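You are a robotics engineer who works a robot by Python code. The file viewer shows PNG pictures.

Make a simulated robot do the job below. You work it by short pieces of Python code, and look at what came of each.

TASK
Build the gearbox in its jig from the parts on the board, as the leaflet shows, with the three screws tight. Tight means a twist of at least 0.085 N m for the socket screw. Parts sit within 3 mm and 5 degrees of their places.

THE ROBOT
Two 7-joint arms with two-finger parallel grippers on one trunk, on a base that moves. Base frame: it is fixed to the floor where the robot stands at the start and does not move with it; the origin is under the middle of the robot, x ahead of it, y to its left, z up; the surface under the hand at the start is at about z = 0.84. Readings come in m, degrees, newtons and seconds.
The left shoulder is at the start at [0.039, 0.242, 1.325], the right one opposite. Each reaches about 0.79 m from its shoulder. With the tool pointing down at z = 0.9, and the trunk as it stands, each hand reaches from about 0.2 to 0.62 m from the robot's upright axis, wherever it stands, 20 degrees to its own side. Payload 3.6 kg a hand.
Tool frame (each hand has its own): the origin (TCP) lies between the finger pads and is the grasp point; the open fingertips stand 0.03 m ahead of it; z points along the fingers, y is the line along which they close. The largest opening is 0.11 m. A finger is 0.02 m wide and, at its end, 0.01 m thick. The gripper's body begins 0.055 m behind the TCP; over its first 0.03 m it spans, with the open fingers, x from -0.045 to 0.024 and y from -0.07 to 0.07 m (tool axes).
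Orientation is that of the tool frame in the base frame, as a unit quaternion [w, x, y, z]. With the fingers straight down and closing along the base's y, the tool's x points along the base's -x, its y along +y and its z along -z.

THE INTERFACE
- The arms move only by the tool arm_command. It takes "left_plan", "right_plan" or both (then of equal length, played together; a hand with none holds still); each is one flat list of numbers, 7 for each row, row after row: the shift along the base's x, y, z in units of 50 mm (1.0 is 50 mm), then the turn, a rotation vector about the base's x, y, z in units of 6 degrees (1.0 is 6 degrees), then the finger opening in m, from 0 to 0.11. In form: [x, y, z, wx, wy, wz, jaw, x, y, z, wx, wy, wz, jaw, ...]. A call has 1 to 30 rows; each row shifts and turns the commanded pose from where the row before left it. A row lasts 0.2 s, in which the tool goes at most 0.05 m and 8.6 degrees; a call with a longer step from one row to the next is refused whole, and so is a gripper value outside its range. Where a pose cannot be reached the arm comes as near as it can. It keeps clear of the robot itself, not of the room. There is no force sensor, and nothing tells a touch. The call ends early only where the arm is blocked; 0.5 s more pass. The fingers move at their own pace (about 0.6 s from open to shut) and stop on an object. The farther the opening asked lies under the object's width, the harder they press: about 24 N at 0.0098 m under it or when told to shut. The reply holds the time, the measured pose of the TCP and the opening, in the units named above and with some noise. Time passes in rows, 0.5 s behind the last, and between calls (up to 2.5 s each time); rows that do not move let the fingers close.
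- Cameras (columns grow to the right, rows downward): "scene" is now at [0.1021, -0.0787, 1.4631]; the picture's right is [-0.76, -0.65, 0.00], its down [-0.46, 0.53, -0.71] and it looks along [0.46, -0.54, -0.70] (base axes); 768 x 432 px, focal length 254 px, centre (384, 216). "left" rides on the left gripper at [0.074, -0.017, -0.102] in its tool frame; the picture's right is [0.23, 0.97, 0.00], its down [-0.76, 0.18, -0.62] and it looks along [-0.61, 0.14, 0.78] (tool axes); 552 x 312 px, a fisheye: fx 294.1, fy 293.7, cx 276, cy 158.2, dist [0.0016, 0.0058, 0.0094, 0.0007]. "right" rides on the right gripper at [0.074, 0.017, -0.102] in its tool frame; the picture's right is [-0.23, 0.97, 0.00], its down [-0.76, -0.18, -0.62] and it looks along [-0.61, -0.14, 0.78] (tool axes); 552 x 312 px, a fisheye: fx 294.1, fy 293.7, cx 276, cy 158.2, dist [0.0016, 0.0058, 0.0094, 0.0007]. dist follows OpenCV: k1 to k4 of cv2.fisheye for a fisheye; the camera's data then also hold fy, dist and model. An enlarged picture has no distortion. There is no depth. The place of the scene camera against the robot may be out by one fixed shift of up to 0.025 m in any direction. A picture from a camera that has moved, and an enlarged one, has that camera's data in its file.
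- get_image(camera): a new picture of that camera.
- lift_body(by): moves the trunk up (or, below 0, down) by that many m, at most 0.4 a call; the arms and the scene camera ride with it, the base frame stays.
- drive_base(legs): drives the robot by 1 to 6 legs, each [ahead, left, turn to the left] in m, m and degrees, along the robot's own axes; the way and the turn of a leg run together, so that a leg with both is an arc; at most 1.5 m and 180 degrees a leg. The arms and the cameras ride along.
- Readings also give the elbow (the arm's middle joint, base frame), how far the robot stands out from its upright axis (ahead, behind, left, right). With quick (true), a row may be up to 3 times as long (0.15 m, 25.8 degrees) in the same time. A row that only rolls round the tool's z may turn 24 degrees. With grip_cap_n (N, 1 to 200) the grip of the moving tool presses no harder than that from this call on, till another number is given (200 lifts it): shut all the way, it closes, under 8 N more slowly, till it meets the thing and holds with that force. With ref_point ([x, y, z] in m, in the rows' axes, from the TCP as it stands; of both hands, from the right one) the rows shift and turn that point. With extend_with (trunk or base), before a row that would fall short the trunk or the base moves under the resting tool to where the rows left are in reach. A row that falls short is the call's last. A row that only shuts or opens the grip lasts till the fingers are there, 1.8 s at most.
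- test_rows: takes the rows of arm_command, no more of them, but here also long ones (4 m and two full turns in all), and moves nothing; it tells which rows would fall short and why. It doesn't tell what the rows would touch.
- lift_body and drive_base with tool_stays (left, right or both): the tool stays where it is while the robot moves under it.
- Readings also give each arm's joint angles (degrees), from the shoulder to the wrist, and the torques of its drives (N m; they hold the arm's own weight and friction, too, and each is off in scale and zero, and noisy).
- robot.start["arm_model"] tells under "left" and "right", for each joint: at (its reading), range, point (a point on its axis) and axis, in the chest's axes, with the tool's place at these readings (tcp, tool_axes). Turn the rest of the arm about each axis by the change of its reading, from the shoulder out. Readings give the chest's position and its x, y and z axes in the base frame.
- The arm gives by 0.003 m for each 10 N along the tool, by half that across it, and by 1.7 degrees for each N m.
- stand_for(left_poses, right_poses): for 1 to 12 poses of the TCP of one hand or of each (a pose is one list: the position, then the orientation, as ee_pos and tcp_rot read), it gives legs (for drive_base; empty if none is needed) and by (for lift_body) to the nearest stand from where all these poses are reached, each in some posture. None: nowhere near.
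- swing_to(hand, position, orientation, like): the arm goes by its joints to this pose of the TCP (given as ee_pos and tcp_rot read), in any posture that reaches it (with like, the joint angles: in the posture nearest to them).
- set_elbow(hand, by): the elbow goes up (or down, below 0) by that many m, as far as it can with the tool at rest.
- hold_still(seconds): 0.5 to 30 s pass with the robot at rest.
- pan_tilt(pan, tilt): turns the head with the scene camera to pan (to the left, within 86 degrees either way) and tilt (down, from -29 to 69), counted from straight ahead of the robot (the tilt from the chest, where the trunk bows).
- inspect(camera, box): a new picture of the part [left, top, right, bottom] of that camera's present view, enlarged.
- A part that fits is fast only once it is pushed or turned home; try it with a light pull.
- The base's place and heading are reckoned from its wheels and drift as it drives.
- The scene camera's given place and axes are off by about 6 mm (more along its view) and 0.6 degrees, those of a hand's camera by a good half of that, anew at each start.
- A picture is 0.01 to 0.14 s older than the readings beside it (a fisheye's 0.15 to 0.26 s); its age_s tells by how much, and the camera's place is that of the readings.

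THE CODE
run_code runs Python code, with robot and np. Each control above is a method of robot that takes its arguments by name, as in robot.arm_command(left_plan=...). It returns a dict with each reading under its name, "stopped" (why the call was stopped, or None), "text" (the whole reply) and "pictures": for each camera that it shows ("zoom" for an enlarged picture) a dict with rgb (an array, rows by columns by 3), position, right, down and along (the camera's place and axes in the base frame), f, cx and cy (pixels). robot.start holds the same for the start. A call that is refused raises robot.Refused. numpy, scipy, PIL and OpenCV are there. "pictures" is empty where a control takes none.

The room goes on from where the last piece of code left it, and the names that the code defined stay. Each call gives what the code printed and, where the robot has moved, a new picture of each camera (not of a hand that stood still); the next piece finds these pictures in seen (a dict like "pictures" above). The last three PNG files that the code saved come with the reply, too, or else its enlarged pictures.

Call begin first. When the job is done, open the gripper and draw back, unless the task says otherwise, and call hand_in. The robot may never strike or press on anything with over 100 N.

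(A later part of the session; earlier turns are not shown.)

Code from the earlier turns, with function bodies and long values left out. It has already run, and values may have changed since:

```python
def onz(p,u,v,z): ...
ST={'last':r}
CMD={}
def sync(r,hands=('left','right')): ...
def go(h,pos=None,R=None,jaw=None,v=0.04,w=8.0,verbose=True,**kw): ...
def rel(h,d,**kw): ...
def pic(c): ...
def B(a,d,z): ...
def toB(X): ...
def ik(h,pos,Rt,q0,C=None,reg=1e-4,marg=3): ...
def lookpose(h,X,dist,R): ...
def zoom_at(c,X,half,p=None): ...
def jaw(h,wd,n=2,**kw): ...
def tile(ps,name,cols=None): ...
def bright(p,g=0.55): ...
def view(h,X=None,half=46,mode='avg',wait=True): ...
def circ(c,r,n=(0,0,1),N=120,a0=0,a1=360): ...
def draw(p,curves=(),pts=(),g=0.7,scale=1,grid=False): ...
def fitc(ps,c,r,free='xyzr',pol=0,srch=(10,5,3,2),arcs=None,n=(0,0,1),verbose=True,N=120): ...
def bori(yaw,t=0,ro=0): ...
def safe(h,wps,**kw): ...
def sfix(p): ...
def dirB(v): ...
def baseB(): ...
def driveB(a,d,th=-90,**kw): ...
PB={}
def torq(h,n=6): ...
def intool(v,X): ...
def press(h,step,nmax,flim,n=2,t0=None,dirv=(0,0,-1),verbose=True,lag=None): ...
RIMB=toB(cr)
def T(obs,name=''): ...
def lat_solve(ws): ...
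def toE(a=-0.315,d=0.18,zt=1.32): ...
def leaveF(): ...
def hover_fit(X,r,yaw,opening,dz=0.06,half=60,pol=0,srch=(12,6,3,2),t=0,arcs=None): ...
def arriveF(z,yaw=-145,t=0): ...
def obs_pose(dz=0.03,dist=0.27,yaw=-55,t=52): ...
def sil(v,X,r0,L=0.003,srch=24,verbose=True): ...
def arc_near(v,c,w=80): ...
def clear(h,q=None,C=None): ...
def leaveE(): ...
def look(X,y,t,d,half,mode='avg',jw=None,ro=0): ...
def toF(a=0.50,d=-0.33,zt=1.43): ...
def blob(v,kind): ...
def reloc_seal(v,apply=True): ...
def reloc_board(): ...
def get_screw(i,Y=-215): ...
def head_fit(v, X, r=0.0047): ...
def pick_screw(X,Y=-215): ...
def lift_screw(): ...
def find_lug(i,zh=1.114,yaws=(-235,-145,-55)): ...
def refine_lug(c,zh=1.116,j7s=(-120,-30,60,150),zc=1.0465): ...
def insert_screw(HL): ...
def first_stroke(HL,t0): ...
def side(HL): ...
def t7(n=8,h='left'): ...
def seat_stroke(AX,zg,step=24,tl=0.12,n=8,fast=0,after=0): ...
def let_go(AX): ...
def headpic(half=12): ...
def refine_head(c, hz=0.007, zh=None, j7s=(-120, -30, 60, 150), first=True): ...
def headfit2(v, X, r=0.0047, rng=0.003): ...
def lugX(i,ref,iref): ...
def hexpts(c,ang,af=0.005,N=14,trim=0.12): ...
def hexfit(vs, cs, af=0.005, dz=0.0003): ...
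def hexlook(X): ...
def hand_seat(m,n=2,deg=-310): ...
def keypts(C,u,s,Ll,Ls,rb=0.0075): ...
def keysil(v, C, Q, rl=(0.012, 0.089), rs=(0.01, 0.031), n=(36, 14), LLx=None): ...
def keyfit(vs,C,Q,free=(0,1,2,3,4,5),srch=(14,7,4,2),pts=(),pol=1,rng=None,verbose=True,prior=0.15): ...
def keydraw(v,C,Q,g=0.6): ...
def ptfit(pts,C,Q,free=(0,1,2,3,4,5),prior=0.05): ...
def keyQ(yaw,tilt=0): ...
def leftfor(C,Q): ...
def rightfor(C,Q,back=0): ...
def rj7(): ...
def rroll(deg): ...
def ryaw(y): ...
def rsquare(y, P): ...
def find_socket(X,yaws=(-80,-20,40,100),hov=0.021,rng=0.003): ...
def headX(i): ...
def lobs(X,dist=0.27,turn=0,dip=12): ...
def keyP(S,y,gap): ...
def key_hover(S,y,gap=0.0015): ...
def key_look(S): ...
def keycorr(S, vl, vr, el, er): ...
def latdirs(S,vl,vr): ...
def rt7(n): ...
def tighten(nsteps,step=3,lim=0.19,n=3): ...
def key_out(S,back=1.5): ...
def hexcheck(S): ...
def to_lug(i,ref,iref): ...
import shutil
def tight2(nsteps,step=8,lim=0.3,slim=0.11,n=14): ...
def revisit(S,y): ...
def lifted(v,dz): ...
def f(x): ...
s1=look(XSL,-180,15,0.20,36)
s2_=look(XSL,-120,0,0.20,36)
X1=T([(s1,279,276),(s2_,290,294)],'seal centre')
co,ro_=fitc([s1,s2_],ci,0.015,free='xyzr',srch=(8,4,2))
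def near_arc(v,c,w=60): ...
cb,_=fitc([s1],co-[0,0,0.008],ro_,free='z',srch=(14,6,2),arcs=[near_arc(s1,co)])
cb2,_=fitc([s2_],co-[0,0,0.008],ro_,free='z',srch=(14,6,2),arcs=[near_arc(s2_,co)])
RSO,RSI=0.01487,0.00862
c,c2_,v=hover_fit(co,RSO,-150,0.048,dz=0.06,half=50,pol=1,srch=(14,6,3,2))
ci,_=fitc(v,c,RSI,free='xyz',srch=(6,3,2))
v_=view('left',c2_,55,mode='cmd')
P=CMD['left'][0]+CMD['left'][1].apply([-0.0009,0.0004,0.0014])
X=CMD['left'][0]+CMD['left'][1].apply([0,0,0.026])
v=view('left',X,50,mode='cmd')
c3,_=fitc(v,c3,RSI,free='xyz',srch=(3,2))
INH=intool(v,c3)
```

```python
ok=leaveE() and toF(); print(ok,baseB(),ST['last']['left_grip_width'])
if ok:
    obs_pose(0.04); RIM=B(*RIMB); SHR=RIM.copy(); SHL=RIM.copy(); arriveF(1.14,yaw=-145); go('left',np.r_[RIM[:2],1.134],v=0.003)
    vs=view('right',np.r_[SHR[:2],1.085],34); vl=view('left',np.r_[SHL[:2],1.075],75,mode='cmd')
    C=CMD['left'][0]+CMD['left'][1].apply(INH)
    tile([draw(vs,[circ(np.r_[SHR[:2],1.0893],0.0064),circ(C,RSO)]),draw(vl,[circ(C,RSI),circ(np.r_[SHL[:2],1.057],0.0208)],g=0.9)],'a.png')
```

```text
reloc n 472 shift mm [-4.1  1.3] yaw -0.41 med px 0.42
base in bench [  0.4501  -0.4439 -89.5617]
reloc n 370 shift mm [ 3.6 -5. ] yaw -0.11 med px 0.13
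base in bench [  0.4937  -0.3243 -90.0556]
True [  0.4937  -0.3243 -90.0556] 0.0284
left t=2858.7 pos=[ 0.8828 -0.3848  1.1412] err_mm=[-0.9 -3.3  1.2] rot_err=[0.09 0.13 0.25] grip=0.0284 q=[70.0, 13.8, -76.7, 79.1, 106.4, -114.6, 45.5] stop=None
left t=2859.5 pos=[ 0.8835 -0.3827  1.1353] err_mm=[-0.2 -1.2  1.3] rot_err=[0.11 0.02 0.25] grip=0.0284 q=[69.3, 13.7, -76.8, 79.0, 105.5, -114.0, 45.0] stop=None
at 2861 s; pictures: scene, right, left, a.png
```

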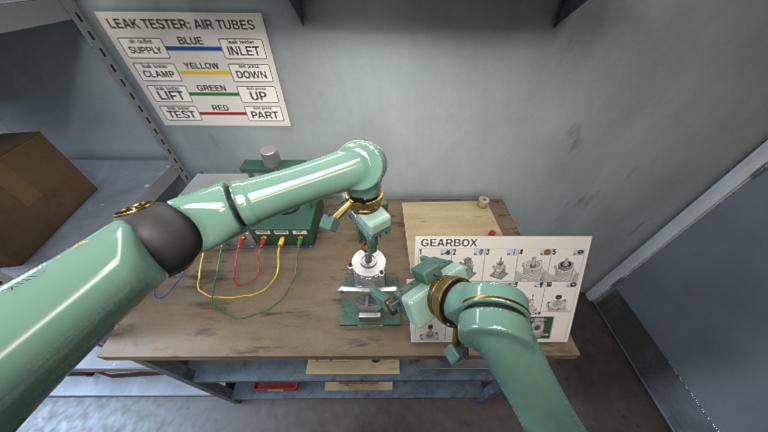

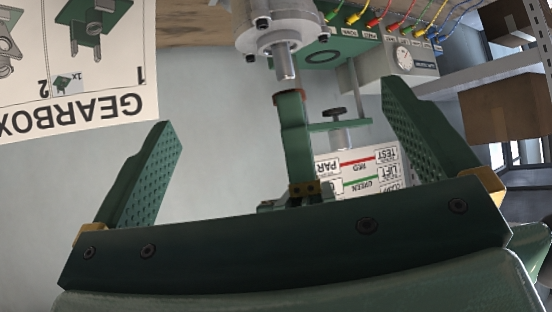

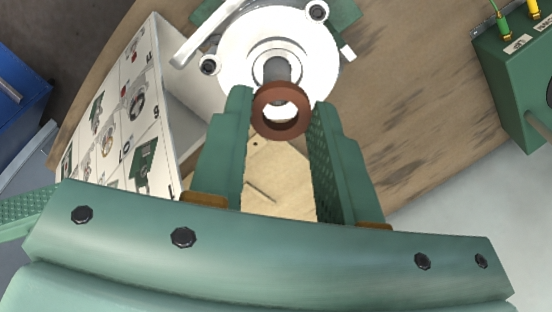

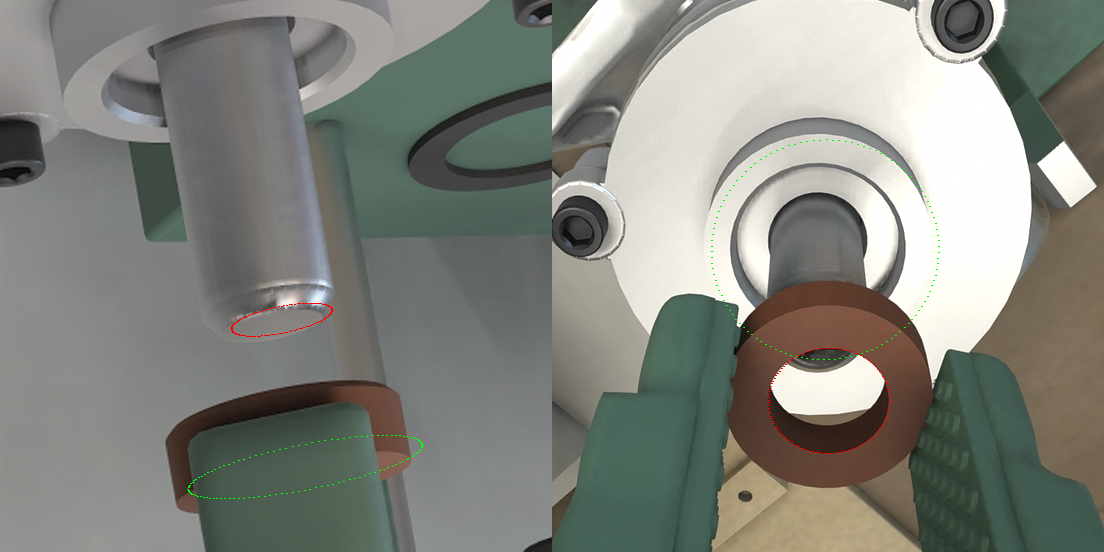

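```python
def align3(rad,zoff,zs=1.074,zl=1.064,half=34,Lp=0.002):
    C=CMD['left'][0]+CMD['left'][1].apply(INH)
    vs=view('right',np.r_[SHR[:2],1.087],half); vl=view('left',np.r_[SHL[:2],1.075],50,mode='cmd',wait=False)
    s1,a=sil(vs,np.r_[SHR[:2],zs],0.00843); s1,b=sil(vs,np.r_[(SHR+C-SHL)[:2],C[2]-zoff],rad,L=Lp)
    s2_,c=sil(vl,np.r_[SHL[:2],zl],0.00843,L=0.004)
    off=lat_solve([(s1,(b-a)@s1),(s2_,(C-c)@s2_)]); print('part - shaft',np.round(dirB(off)*1000,2))
    SHR[:]=a; SHL[:]=np.r_[(C-off)[:2],1.05]
    tile([draw(vs,[circ(a,0.00843),circ(b,rad)]),draw(vl,[circ(c,0.00843),circ(C,rad)],g=0.9)],'a.png')
    return off
off=align3(RSO,0.004)
P=CMD['left'][0]-off; go('left',np.r_[P[:2],1.134],v=0.004,verbose=False); go('left',np.r_[P[:2],1.128],v=0.003)
off=align3(RSO,0.004)
```

```text
sil z 1.074 off 1.42 dia 16.98
  sil z 1.104 off 1.71 dia 29.9
  sil z 1.064 off 1.47 dia 17.1
part - shaft [0.28 1.74 0.  ]
left t=2862.2 pos=[ 0.8835 -0.3824  1.1285] err_mm=[-0.3 -2.7  0.5] rot_err=[ 0.   -0.    0.25] grip=0.0284 q=[68.6, 13.7, -77.0, 79.1, 104.6, -113.3, 44.7] stop=None
  sil z 1.074 off 0.04 dia 16.97
  sil z 1.098 off -0.29 dia 30.07
  sil z 1.064 off 0.12 dia 16.89
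part - shaft [ 0.29 -0.16  0.  ]
at 2863 s; pictures: scene, left, a.png
```

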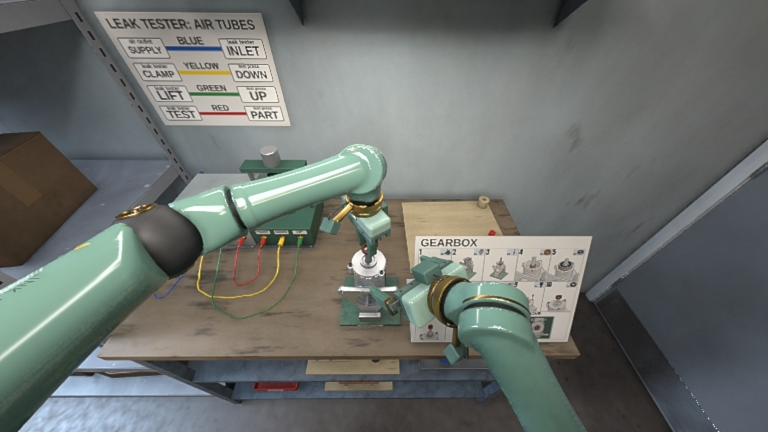

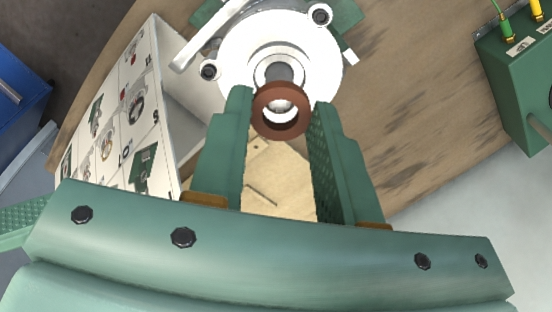

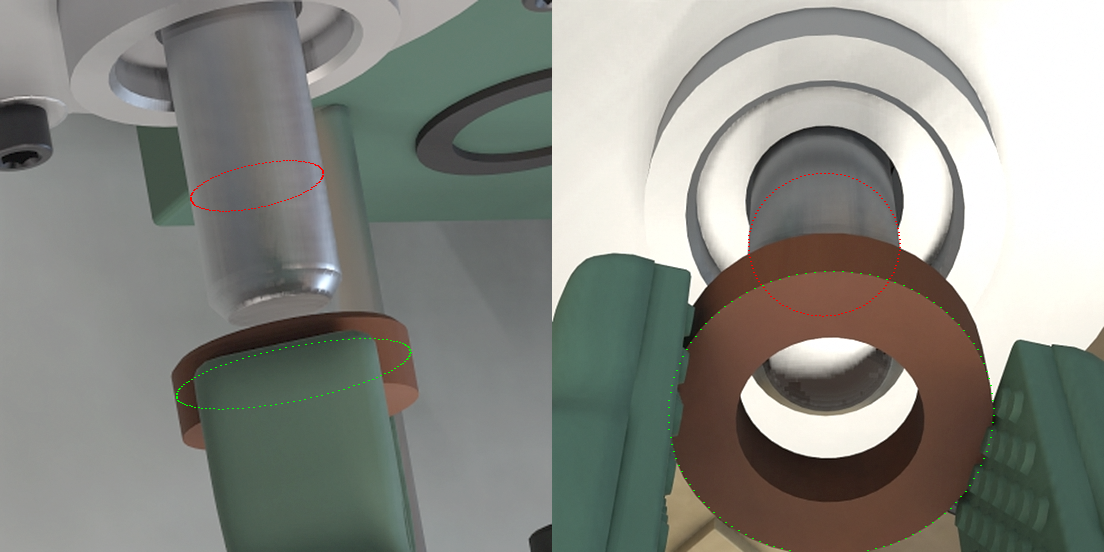

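```python
rel('left',-off*0.7+[0,0,-0.002],verbose=False); t0=torq('left',4)
hit=press('left',0.002,6,7,t0=t0)
if not hit: hit=press('left',0.004,5,7,t0=t0)
vs=view('right',np.r_[SHR[:2],1.066],30); vl=view('left',np.r_[SHL[:2],1.064],55,mode='cmd',wait=False)
tile([bright(vs,0.7),bright(vl,0.8)],'a.png'); print(ST['last']['left_grip_width'])
```

```text
1.124 err [-0.9  1.1  0.7] F [-0.8  0.6 -0.7]
1.122 err [-0.7  2.2  0.5] F [ 0.1 -0.2 -0.2]
1.12 err [-1.   0.9  0.3] F [ 0.6 -0.9  1.7]
1.118 err [-1.2  2.7  0.2] F [-0.8  1.4 -0.3]
1.116 err [-0.9  1.8 -0.5] F [0.3 0.3 0.6]
1.114 err [1.2 1.8 0.4] F [0.1 0.1 0.9]
1.11 err [-0.2  1.5 -0.5] F [-0.7  1.7 -0.2]
1.106 err [ 0.5  0.5 -0.5] F [-0.1  0.9  0.2]
1.102 err [-0.9  1.   1. ] F [0.  1.9 0.1]
1.098 err [-0.7  1.  -1.5] F [-1.1  3.8 -2.4]
1.094 err [-0.5  1.7 -0.1] F [-0.5  2.4 -1. ]
0.0284
at 2883 s; pictures: scene, left, a.png
```

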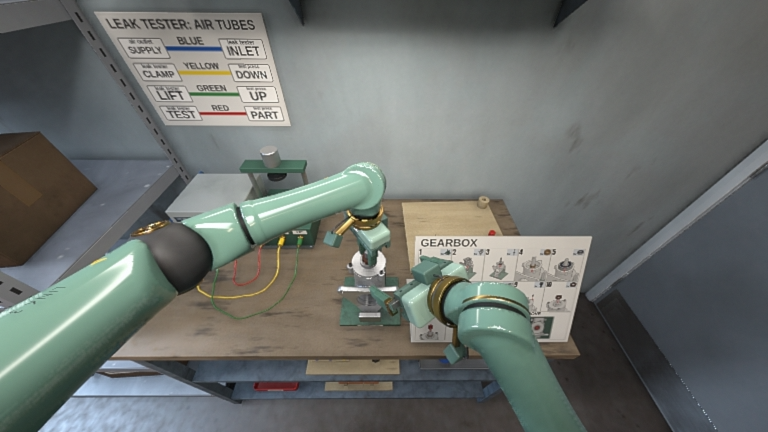

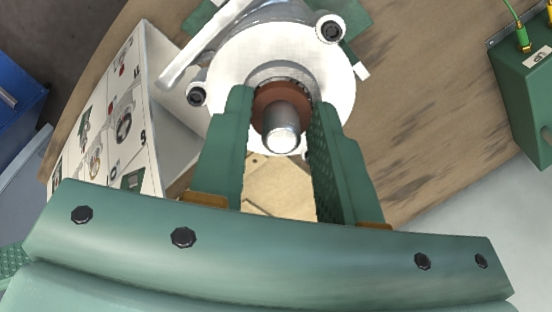

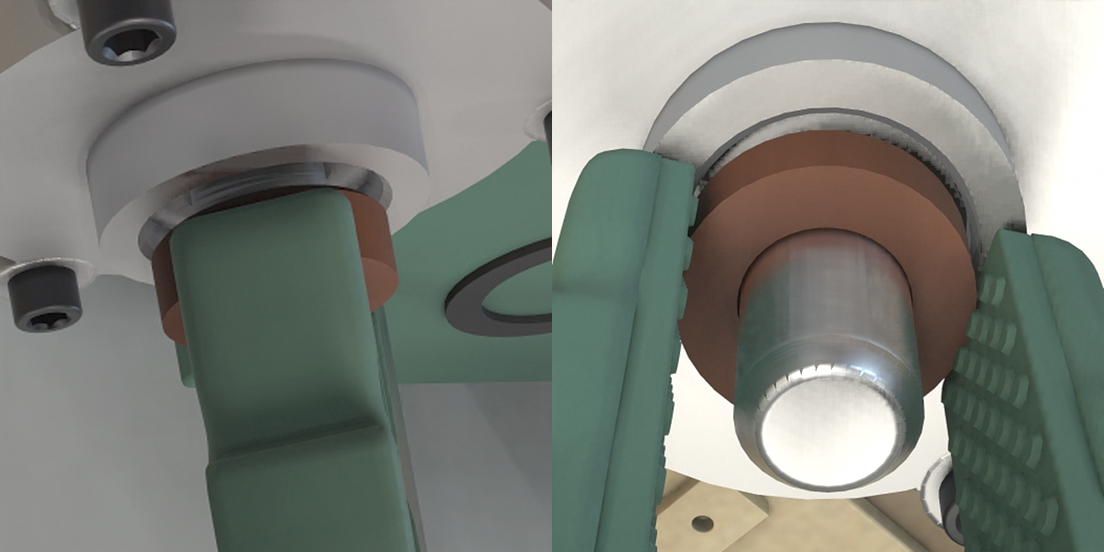

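```python
t0=torq('left',4)
hit=press('left',0.001,14,10,t0=t0)
vs=view('right',np.r_[SHR[:2],1.062],30); vl=view('left',np.r_[SHL[:2],1.06],55,mode='cmd',wait=False)
tile([bright(vs,0.7),bright(vl,0.8)],'a.png'); print(ST['last']['left_grip_width'])
```

```text
1.093 err [ 0.3  1.3 -1.1] F [-0.  -0.3  0.1]
1.092 err [-0.1  2.1  1.8] F [-0.4  0.2 -0.1]
1.091 err [-0.8  1.9  0.6] F [ 0.6 -0.6  0.5]
1.09 err [-0.8  0.   1.8] F [0.3 0.6 0.6]
1.089 err [-0.7  0.9 -0.2] F [ 1.8 -1.2  2.6]
1.088 err [-0.7  0.8  0.5] F [0.3 1.6 1.6]
1.087 err [-0.2  2.3  0.6] F [-0.9  1.2 -0.8]
1.086 err [-0.2  2.   1.3] F [ 1.1 -0.5  1.8]
1.085 err [-0.2  2.   2.1] F [1.4 0.4 4.3]
1.084 err [-0.2  2.   3.1] F [ 2.5 -1.8  5.8]
1.083 err [-0.2  2.   4.1] F [1.  2.6 7.2]
1.082 err [-0.2  2.   5.1] F [ 2.4 -1.3 10.7]
0.0284
at 2903 s; pictures: scene, left, a.png
```

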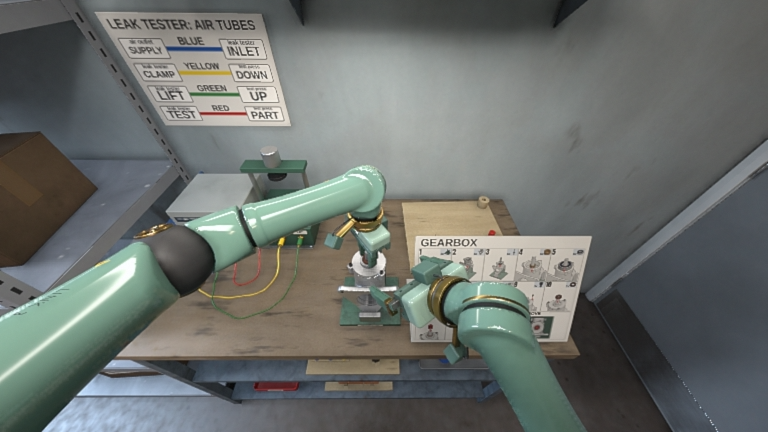

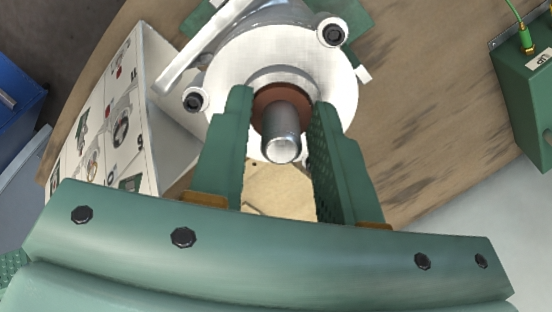

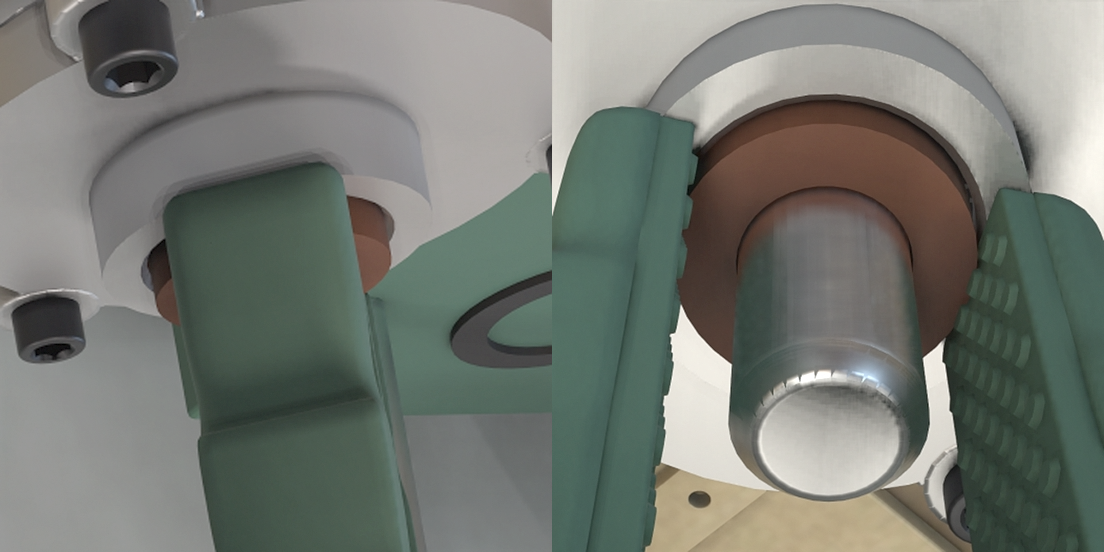

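```python
go('left',np.r_[CMD['left'][0][:2],1.0875],v=0.003,verbose=False); jaw('left',0.040,3); rel('left',[0,0,0.014],v=0.004,verbose=False)
va=view('right',np.r_[SHR[:2],1.060],26)
jaw('left',0.0215,4); print(ST['last']['left_grip_width'])
go('left',np.r_[CMD['left'][0][:2],1.0945],v=0.002,verbose=False); t0=torq('left',4)
press('left',0.001,6,6,t0=t0); press('left',0.002,8,26,t0=t0)
vb=view('right',np.r_[SHR[:2],1.060],26)
tile([bright(va,0.7),bright(vb,0.7)],'a.png')
```

```text
0.0215
1.0935 err [-0.4  0.9  0.3] F [ 0.2 -1.   0.9]
1.0925 err [0.5 0.4 1.3] F [-1.2  2.1 -0.6]
1.0915 err [-1.7  1.2  1.3] F [-1.4  1.4 -0.7]
1.0905 err [-1.2  0.7 -0. ] F [-0.4  1.8 -0. ]
1.0895 err [-1.2  0.7  1. ] F [ 1.1 -1.2  4.2]
1.0885 err [-1.2  0.7  2. ] F [ 1.  -1.1  6.4]
1.0865 err [-1.2  0.7  3.9] F [-0.4 -1.  10.3]
1.0845 err [-1.1  0.6  5.9] F [ 0.2  0.3 15. ]
1.0825 err [-1.1  0.5  7.9] F [ 1.7 -1.6 20.4]
1.0805 err [-1.1  0.5  9.9] F [ 1.4  0.4 22.6]
1.0785 err [-1.1  0.5 11.8] F [ 2.3 -0.6 29.7]
at 2928 s; pictures: scene, left, a.png
```

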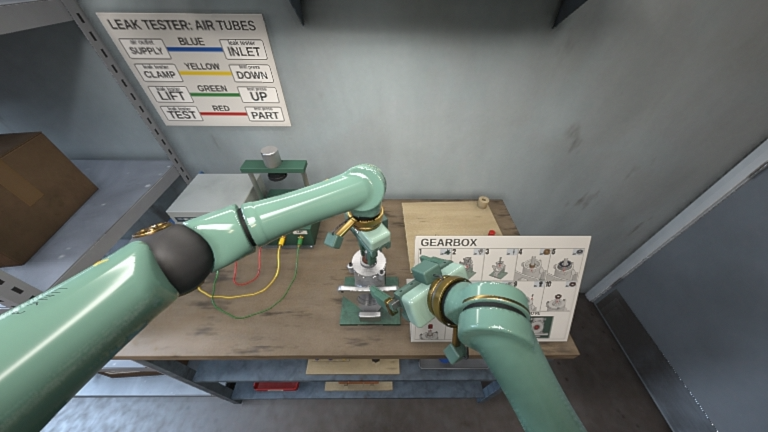

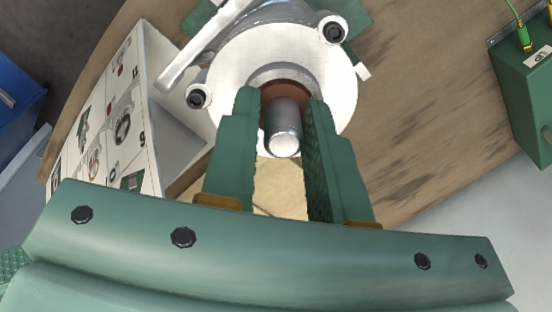

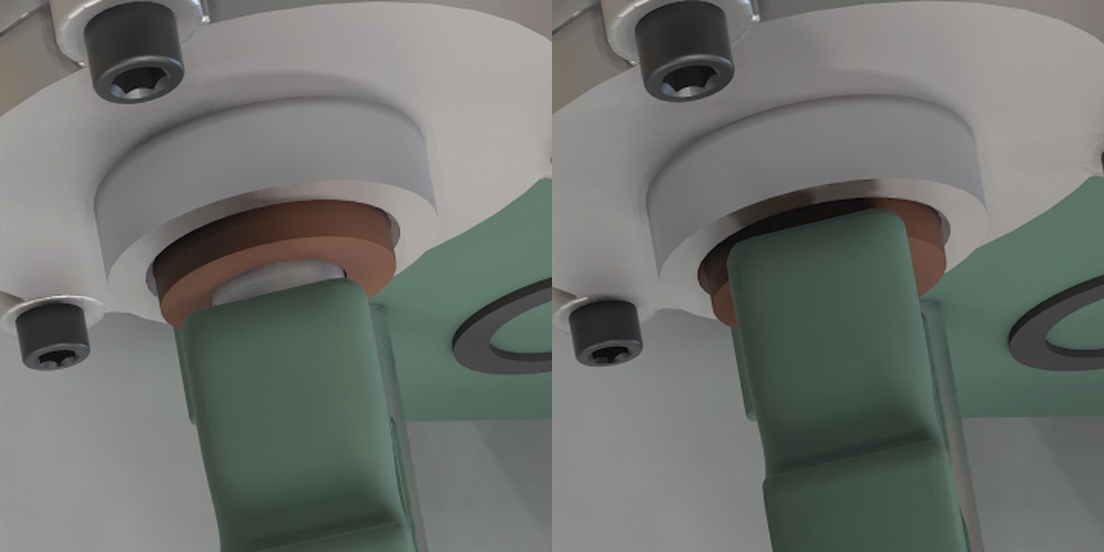

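```python
go('left',np.r_[CMD['left'][0][:2],1.096],v=0.004,verbose=False); jaw('left',0.040,3); rel('left',[0,0,0.008],v=0.004,verbose=False)
def leafpt(a,h): # a along the bench, h up the sheet
    return B(a,0.035+0.15*h,0.845+0.26*h)
ps=sfix(pic('scene'))
vr_=view('right'); 
z1=sfix(zoom_at('scene',leafpt(0.385,0.14),26,ps)); z2=sfix(zoom_at('scene',leafpt(0.05,0.42),26,ps))
tile([bright(z1,0.8),bright(z2,0.8)],'a.png')
```

```text
at 2931 s; pictures: scene, left, a.png
```

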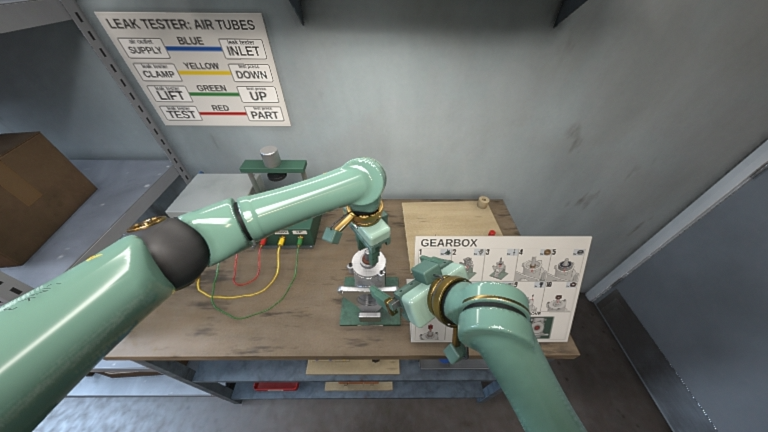

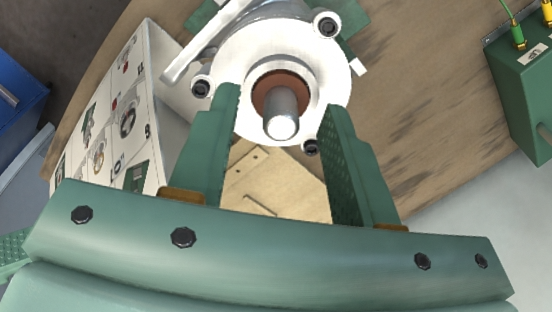

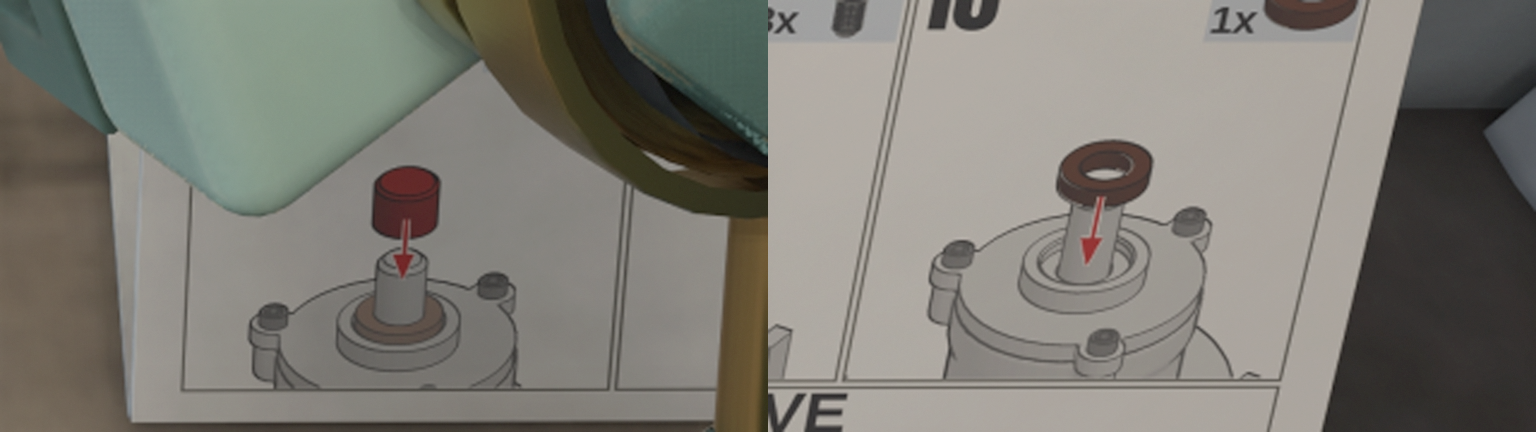

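```python
rel('left',[0,0,0.04],v=0.01,verbose=False); jaw('left',0.11,2)
ok=leaveF() and toE(); print(ok, baseB())
if ok:
    w_=lookpose('left',B(0.22,0.42,0.86),0.36,bori(-90,-15,0)); safe('left',[w_],verbose=False,jaw=0.11)
    ok=driveB(-0.385,0.18,tool_stays='left'); sync(ST['last']); print(ok,baseB(),ST['last']['left_joint angles'],clear('left'))
    XC=B(*PB['cap']); c2=look(XC,-100,-5,0.27,34)
    X=onz(c2,*blob(c2,'cap'),0.861); print(np.round(dirB(X-XC)*1000,1)); XC=np.r_[X[:2],0.8694]
    for z in (0.93,0.885):
        q,e=ik('left',np.r_[XC[:2],z],bori(-100),ST['last']['left_joint angles']); print(np.round(q),round(e,4),clear('left',q))
    tile([draw(c2,[circ(XC,0.0094)])],'a.png')
```

```text
reloc n 532 shift mm [0.5 4.3] yaw 0.38 med px 0.73
base in bench [ -0.1041  -0.4668 -90.6342]
True [ -0.3145   0.1852 -90.4342]
True [ -0.3809   0.1751 -89.9342] [20.0, 109.1, -42.0, 96.3, 134.3, -95.9, 22.0] {'leaf': 0.19, 'il': 2, 'wall': 0.091, 'iw': 20, 'elbow': array([0.16, 0.21, 1.41]), 'shelf': 0.159}
[0.101 0.395 1.029] [23.9, 110.4, -58.2, 126.0, 104.1, -64.2, 30.4] {'leaf': 0.106, 'il': 33, 'wall': 0.15, 'iw': 20, 'elbow': array([0.16, 0.2 , 1.41]), 'shelf': 0.174}
[ 0.6 -4.2 -8.4]
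[ 19.  96. -65. 117.  83. -52.  35.] 0.0 {'leaf': 0.112, 'il': 33, 'wall': 0.153, 'iw': 32, 'elbow': array([0.17, 0.22, 1.33]), 'shelf': 0.215}
[ 17.  90. -65. 111.  78. -50.  35.] 0.0 {'leaf': 0.105, 'il': 14, 'wall': 0.153, 'iw': 32, 'elbow': array([0.17, 0.23, 1.29]), 'shelf': 0.235}
at 2963 s; pictures: scene, right, left, a.png
```

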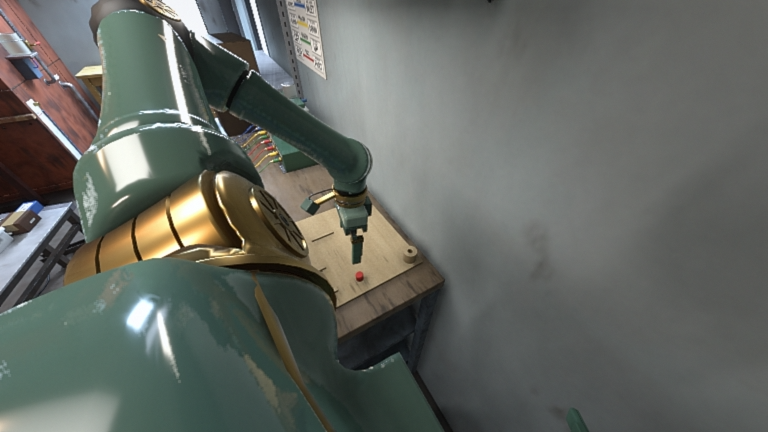

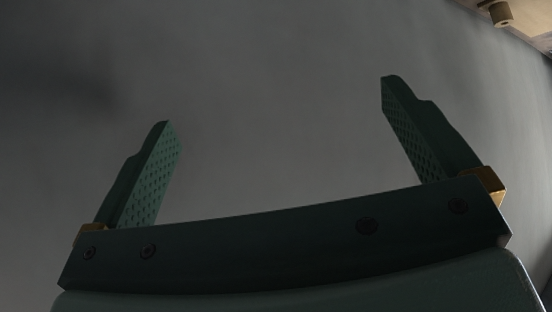

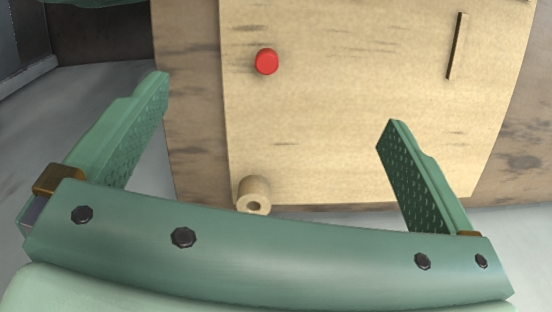

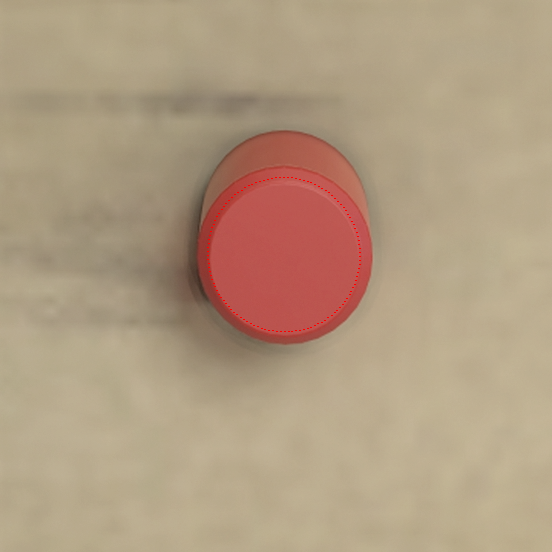

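```python
RC=0.01088; RD=np.array([-0.5,1.,0.5])
def capfit(v,X,free='xy',w=85,srch=(16,8,3,2)):
    a=arc_near(v,X)+180; c,_=fitc(v,X-[0,0,0.0015],RC,free=free,pol=RD,srch=srch,arcs=[[(a-w,a+w)]]); return c+[0,0,0.0015]
Y=-100; R=bori(Y)
safe('left',[(np.r_[XC[:2],0.99],R),(XC+[0,0,0.07],R),(XC+[0,0,0.06],R)],jaw=0.042,verbose=False,v=0.02)
v=view('left',XC,40,mode='cmd'); c=capfit(v,XC); print(np.round(dirB(c-XC)*1000,1),clear('left'),ST['last']['left_joint angles'])
P=c+[0,0,0.018]; go('left',P+[0,0,0.025],v=0.008,verbose=False); go('left',P+[0,0,0.006],v=0.008,verbose=False); go('left',P,v=0.003)
v_=view('left',c,45,mode='cmd'); c3=capfit(v_,c); print('in tool',np.round(intool(v_,c3)*1000,2))
tile([draw(v,[circ(c-[0,0,0.0015],RC),circ(c-[0,0,0.0205],RC)]),draw(v_,[circ(c3-[0,0,0.0015],RC),circ(c3-[0,0,0.0205],RC)])],'a.png')
```

```text
circle [ 0.3838 -0.5198  0.8679] dia mm 21.76 med px [0.15] n [56]
[-1.  1.  0.] {'leaf': 0.113, 'il': 33, 'wall': 0.153, 'iw': 32, 'elbow': array([0.17, 0.22, 1.33]), 'shelf': 0.216} [19.9, 96.3, -65.5, 116.7, 83.7, -51.8, 33.7]
left t=2968.2 pos=[ 0.3834 -0.5205  0.8869] err_mm=[-0.4 -0.7 -0.5] rot_err=[ 0.13  0.22 -0.29] grip=0.0424 q=[18.2, 89.7, -66.7, 110.9, 78.9, -50.1, 34.4] stop=None
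circle [ 0.3853 -0.5195  0.8679] dia mm 21.76 med px [0.76] n [51]
in tool [ 0.86  1.2  18.  ]
at 2969 s; pictures: scene, left, a.png
```

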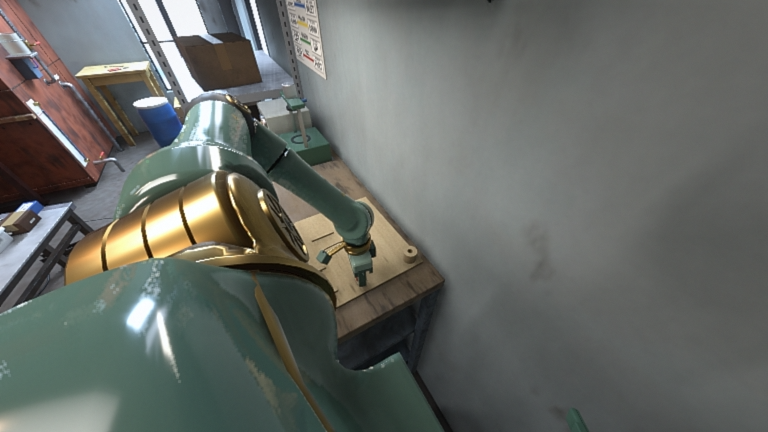

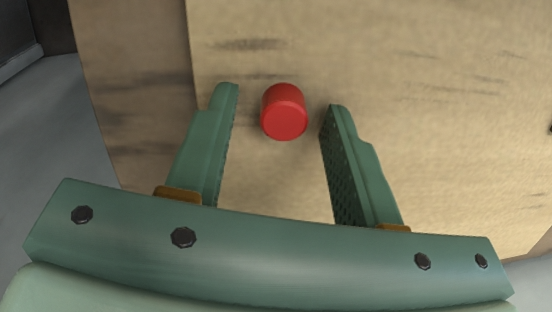

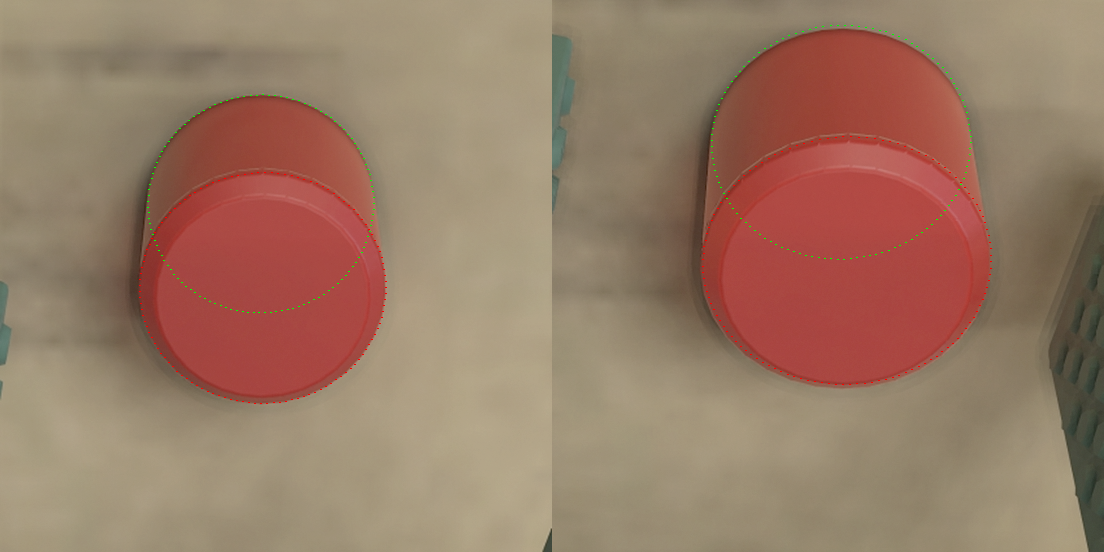

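```python
P=CMD['left'][0]+CMD['left'][1].apply([0.0004,0.001,0]); go('left',P+[0,0,0.004],v=0.004,verbose=False); go('left',P,v=0.003,verbose=False)
jaw('left',0.027,3); jaw('left',0.0,4,grip_cap_n=200); print('grip',ST['last']['left_grip_width'])
rel('left',[0,0,0.012],v=0.003,verbose=False); rel('left',[0,0,0.05],v=0.012,verbose=False)
X=CMD['left'][0]+CMD['left'][1].apply([0,0,0.018]); v=view('left',X,45,mode='cmd'); c3=capfit(v,X,w=55); INH=intool(v,c3); print(np.round(INH*1000,2))
im0=draw(v,[circ(c3-[0,0,0.0015],RC),circ(c3-[0,0,0.0205],RC)])
if 0.017<ST['last']['left_grip_width']<0.024:
    ok=leaveE() and toF(); print(ok,baseB(),ST['last']['left_grip_width'])
    if ok:
        obs_pose(0.045); RIM=B(*RIMB); SHR=RIM.copy(); SHL=RIM.copy(); arriveF(1.148,yaw=-145); go('left',np.r_[RIM[:2],1.142],v=0.003)
        off=align3(RC,0.016,zl=1.069,zs=1.076); shutil.copy('a.png','b.png')
tile([im0],'a.png')
```

```text
grip 0.0212
circle [ 0.3848 -0.5202  0.9299] dia mm 21.76 med px [0.11] n [36]
[-0.36  0.06 18.  ]
reloc n 482 shift mm [-2.5 -7.1] yaw 0.12 med px 0.41
base in bench [  0.4552  -0.4358 -89.8525]
reloc n 367 shift mm [ 4.1 -3.4] yaw -0.04 med px 0.14
base in bench [  0.4944  -0.3246 -90.0163]
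True [  0.4944  -0.3246 -90.0163] 0.0212
left t=3007.9 pos=[ 0.8911 -0.373   1.1461] err_mm=[ 3.   0.7 -1.9] rot_err=[ 0.04 -0.23  0.13] grip=0.0212 q=[71.3, 14.2, -77.3, 79.8, 108.1, -115.3, 46.1] stop=None
left t=3008.6 pos=[ 0.8887 -0.3715  1.1419] err_mm=[ 0.6  2.2 -0.1] rot_err=[ 0.15 -0.2   0.13] grip=0.0212 q=[70.8, 13.9, -77.4, 79.2, 107.3, -114.7, 45.5] stop=None
  sil z 1.076 off 2.15 dia 17.06
  sil z 1.108 off -1.06 dia 22.06
  sil z 1.069 off 0.33 dia 16.42
part - shaft [ 2.09 -2.03  0.  ]
at 3009 s; pictures: scene, right, left, b.png, a.png
```

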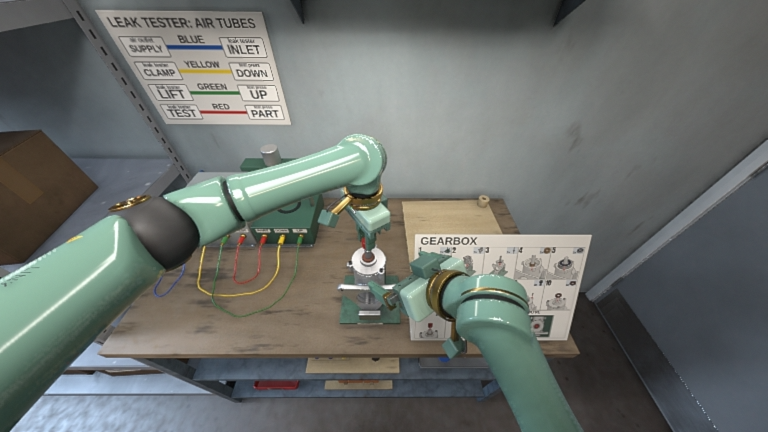

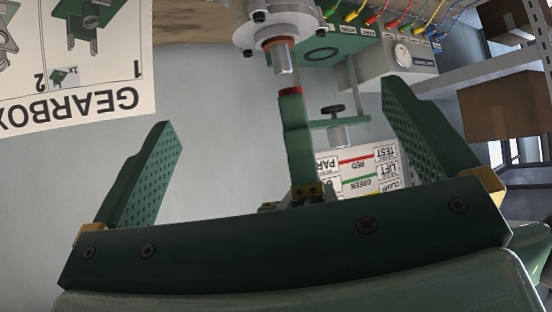

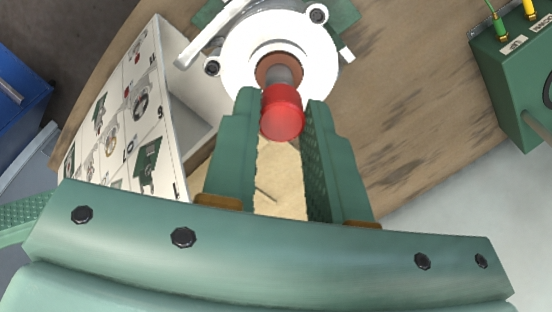

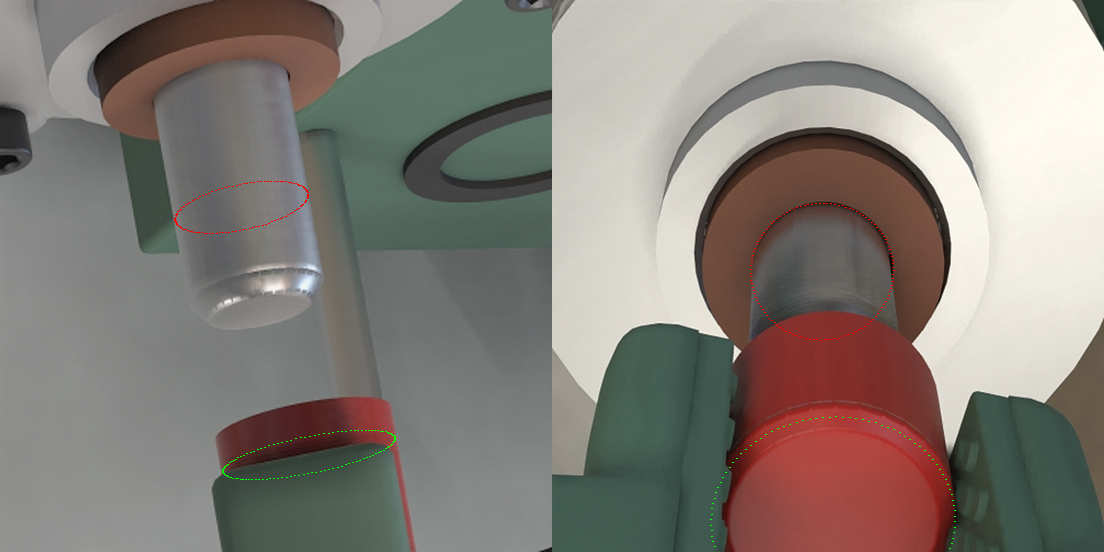

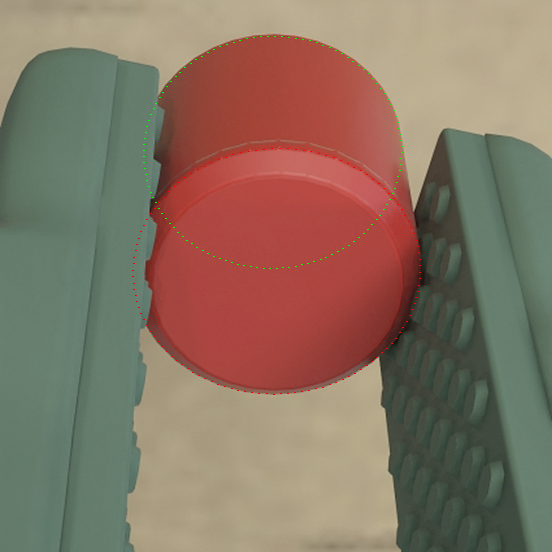

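```python
P=CMD['left'][0]-off; go('left',np.r_[P[:2],1.140],v=0.004,verbose=False); go('left',np.r_[P[:2],1.133],v=0.003)
def align4(zoff=0.0185):
    C=CMD['left'][0]+CMD['left'][1].apply(INH)
    vs=view('right',np.r_[SHR[:2],1.087],30); vl=view('left',np.r_[SHL[:2],1.072],50,mode='cmd',wait=False)
    s1,a=sil(vs,np.r_[SHR[:2],1.077],0.00843); s1,b=sil(vs,np.r_[(SHR+C-SHL)[:2],C[2]-zoff],RC,L=0.0015)
    X=np.r_[SHL[:2],1.057]; a0=arc_near(vl,X); c,_=fitc(vl,X,0.0208,free='xy',srch=(16,8,3,2),arcs=[[(a0-100,a0+100)]])
    s2_=np.cross(c-vl['position'],[0,0,1]); s2_/=np.linalg.norm(s2_)
    off=lat_solve([(s1,(b-a)@s1),(s2_,(C-c)@s2_)]); print('part - shaft',np.round(dirB(off)*1000,2),'left only',np.round(dirB(C-c)[:2]*1000,2))
    SHR[:]=a; SHL[:]=np.r_[(C-off)[:2],1.05]
    tile([draw(vs,[circ(a,0.00843),circ(b,RC)]),draw(vl,[circ(c,0.0208),circ(C-[0,0,0.0205],RC)],g=0.9)],'a.png'); return off
off=align4()
```

```text
left t=3010.7 pos=[ 0.8858 -0.3748  1.133 ] err_mm=[0.3 0.3 0. ] rot_err=[ 0.17 -0.32  0.15] grip=0.0212 q=[70.0, 13.0, -77.3, 77.4, 105.8, -113.7, 44.1] stop=None
  sil z 1.077 off -0.08 dia 17.05
  sil z 1.096 off 0.62 dia 21.97
circle [ 0.8864 -0.3745  1.057 ] dia mm 41.6 med px [0.14] n [65]
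part - shaft [-0.52  0.49  0.  ] left only [-0.99  1.05]
at 3011 s; pictures: scene, left, a.png
```

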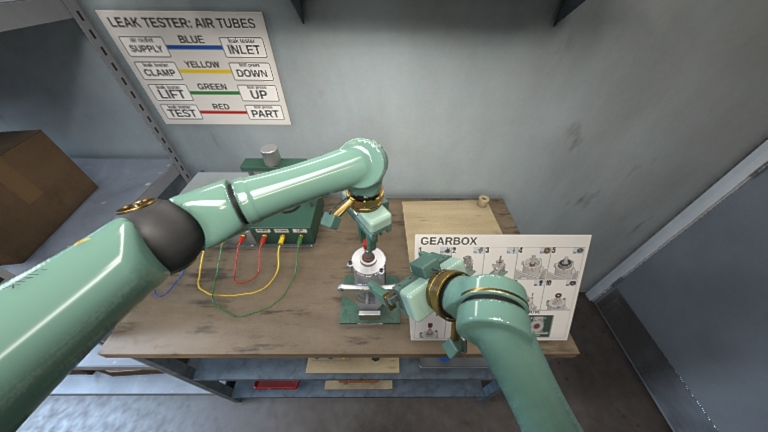

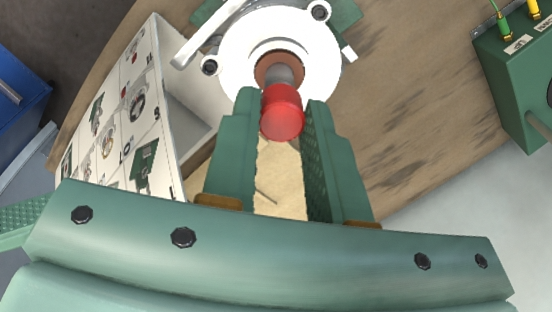

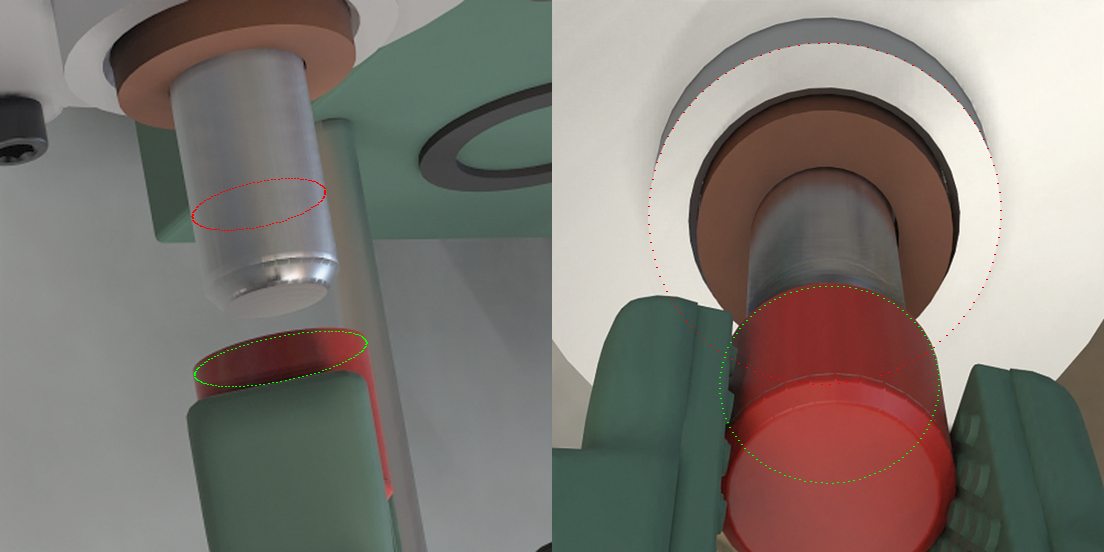

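```python
P=CMD['left'][0]-off*0.85; go('left',np.r_[P[:2],1.136],v=0.004,verbose=False); go('left',np.r_[P[:2],1.130],v=0.003)
t0=torq('left',4); hit=press('left',0.0015,20,10,t0=t0)
vs=view('right',np.r_[SHR[:2],1.078],30); vl=view('left',np.r_[SHL[:2],1.075],55,mode='cmd',wait=False)
tile([bright(vs,0.7),bright(vl,0.8)],'a.png'); print(ST['last']['left_grip_width'])
```

```text
left t=3012.5 pos=[ 0.8849 -0.3748  1.13  ] err_mm=[-1.2  0.   0. ] rot_err=[ 0.15 -0.2   0.15] grip=0.0212 q=[69.7, 12.9, -77.3, 77.2, 105.3, -113.3, 43.7] stop=None
1.1285 err [-0.1 -1.2  0.3] F [ 0.6 -0.7  0.7]
1.127 err [-0.6  1.   0.1] F [-0.1  0.2  0.1]
1.1255 err [-0.2 -1.1  0. ] F [ 0.7 -1.1  1.1]
1.124 err [ 1.1 -1.7  0.1] F [ 0.   0.9 -0.1]
1.1225 err [-0.2 -0.3 -0.1] F [0.3 0.1 0.4]
1.121 err [-0.9 -2.8  0.4] F [ 0.8 -0.8  1.2]
1.1195 err [ 0.5 -0.7  1.6] F [-0.  -0.4  0.4]
1.118 err [-0.9 -1.7  0.9] F [ 0.1 -0.4 -0. ]
1.1165 err [ 0.1 -0.2  0.6] F [0.4 1.  0.3]
1.115 err [-0.4 -1.2  0.6] F [ 0.4 -0.2  0.2]
1.1135 err [ 0.8 -0.8 -0.3] F [-0.6  2.2 -1. ]
1.112 err [ 0.6 -0.3 -0.1] F [-0.1  0.3 -0. ]
1.1105 err [ 0.1 -1.1  0.4] F [-0.6  0.9 -0.8]
1.109 err [-1.3 -0.8  0.1] F [0.9 0.1 1. ]
1.1075 err [ 0.8 -0.3  0.7] F [-0.6  1.5  2.5]
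1.106 err [ 0.8 -0.7  2.1] F [-0.1  2.   5.6]
1.1045 err [ 0.6 -0.5  3.5] F [ 1.7 -1.   8.8]
1.103 err [ 0.6 -0.5  5.1] F [ 1.5  0.2 11.3]
0.0212
at 3041 s; pictures: scene, left, a.png
```

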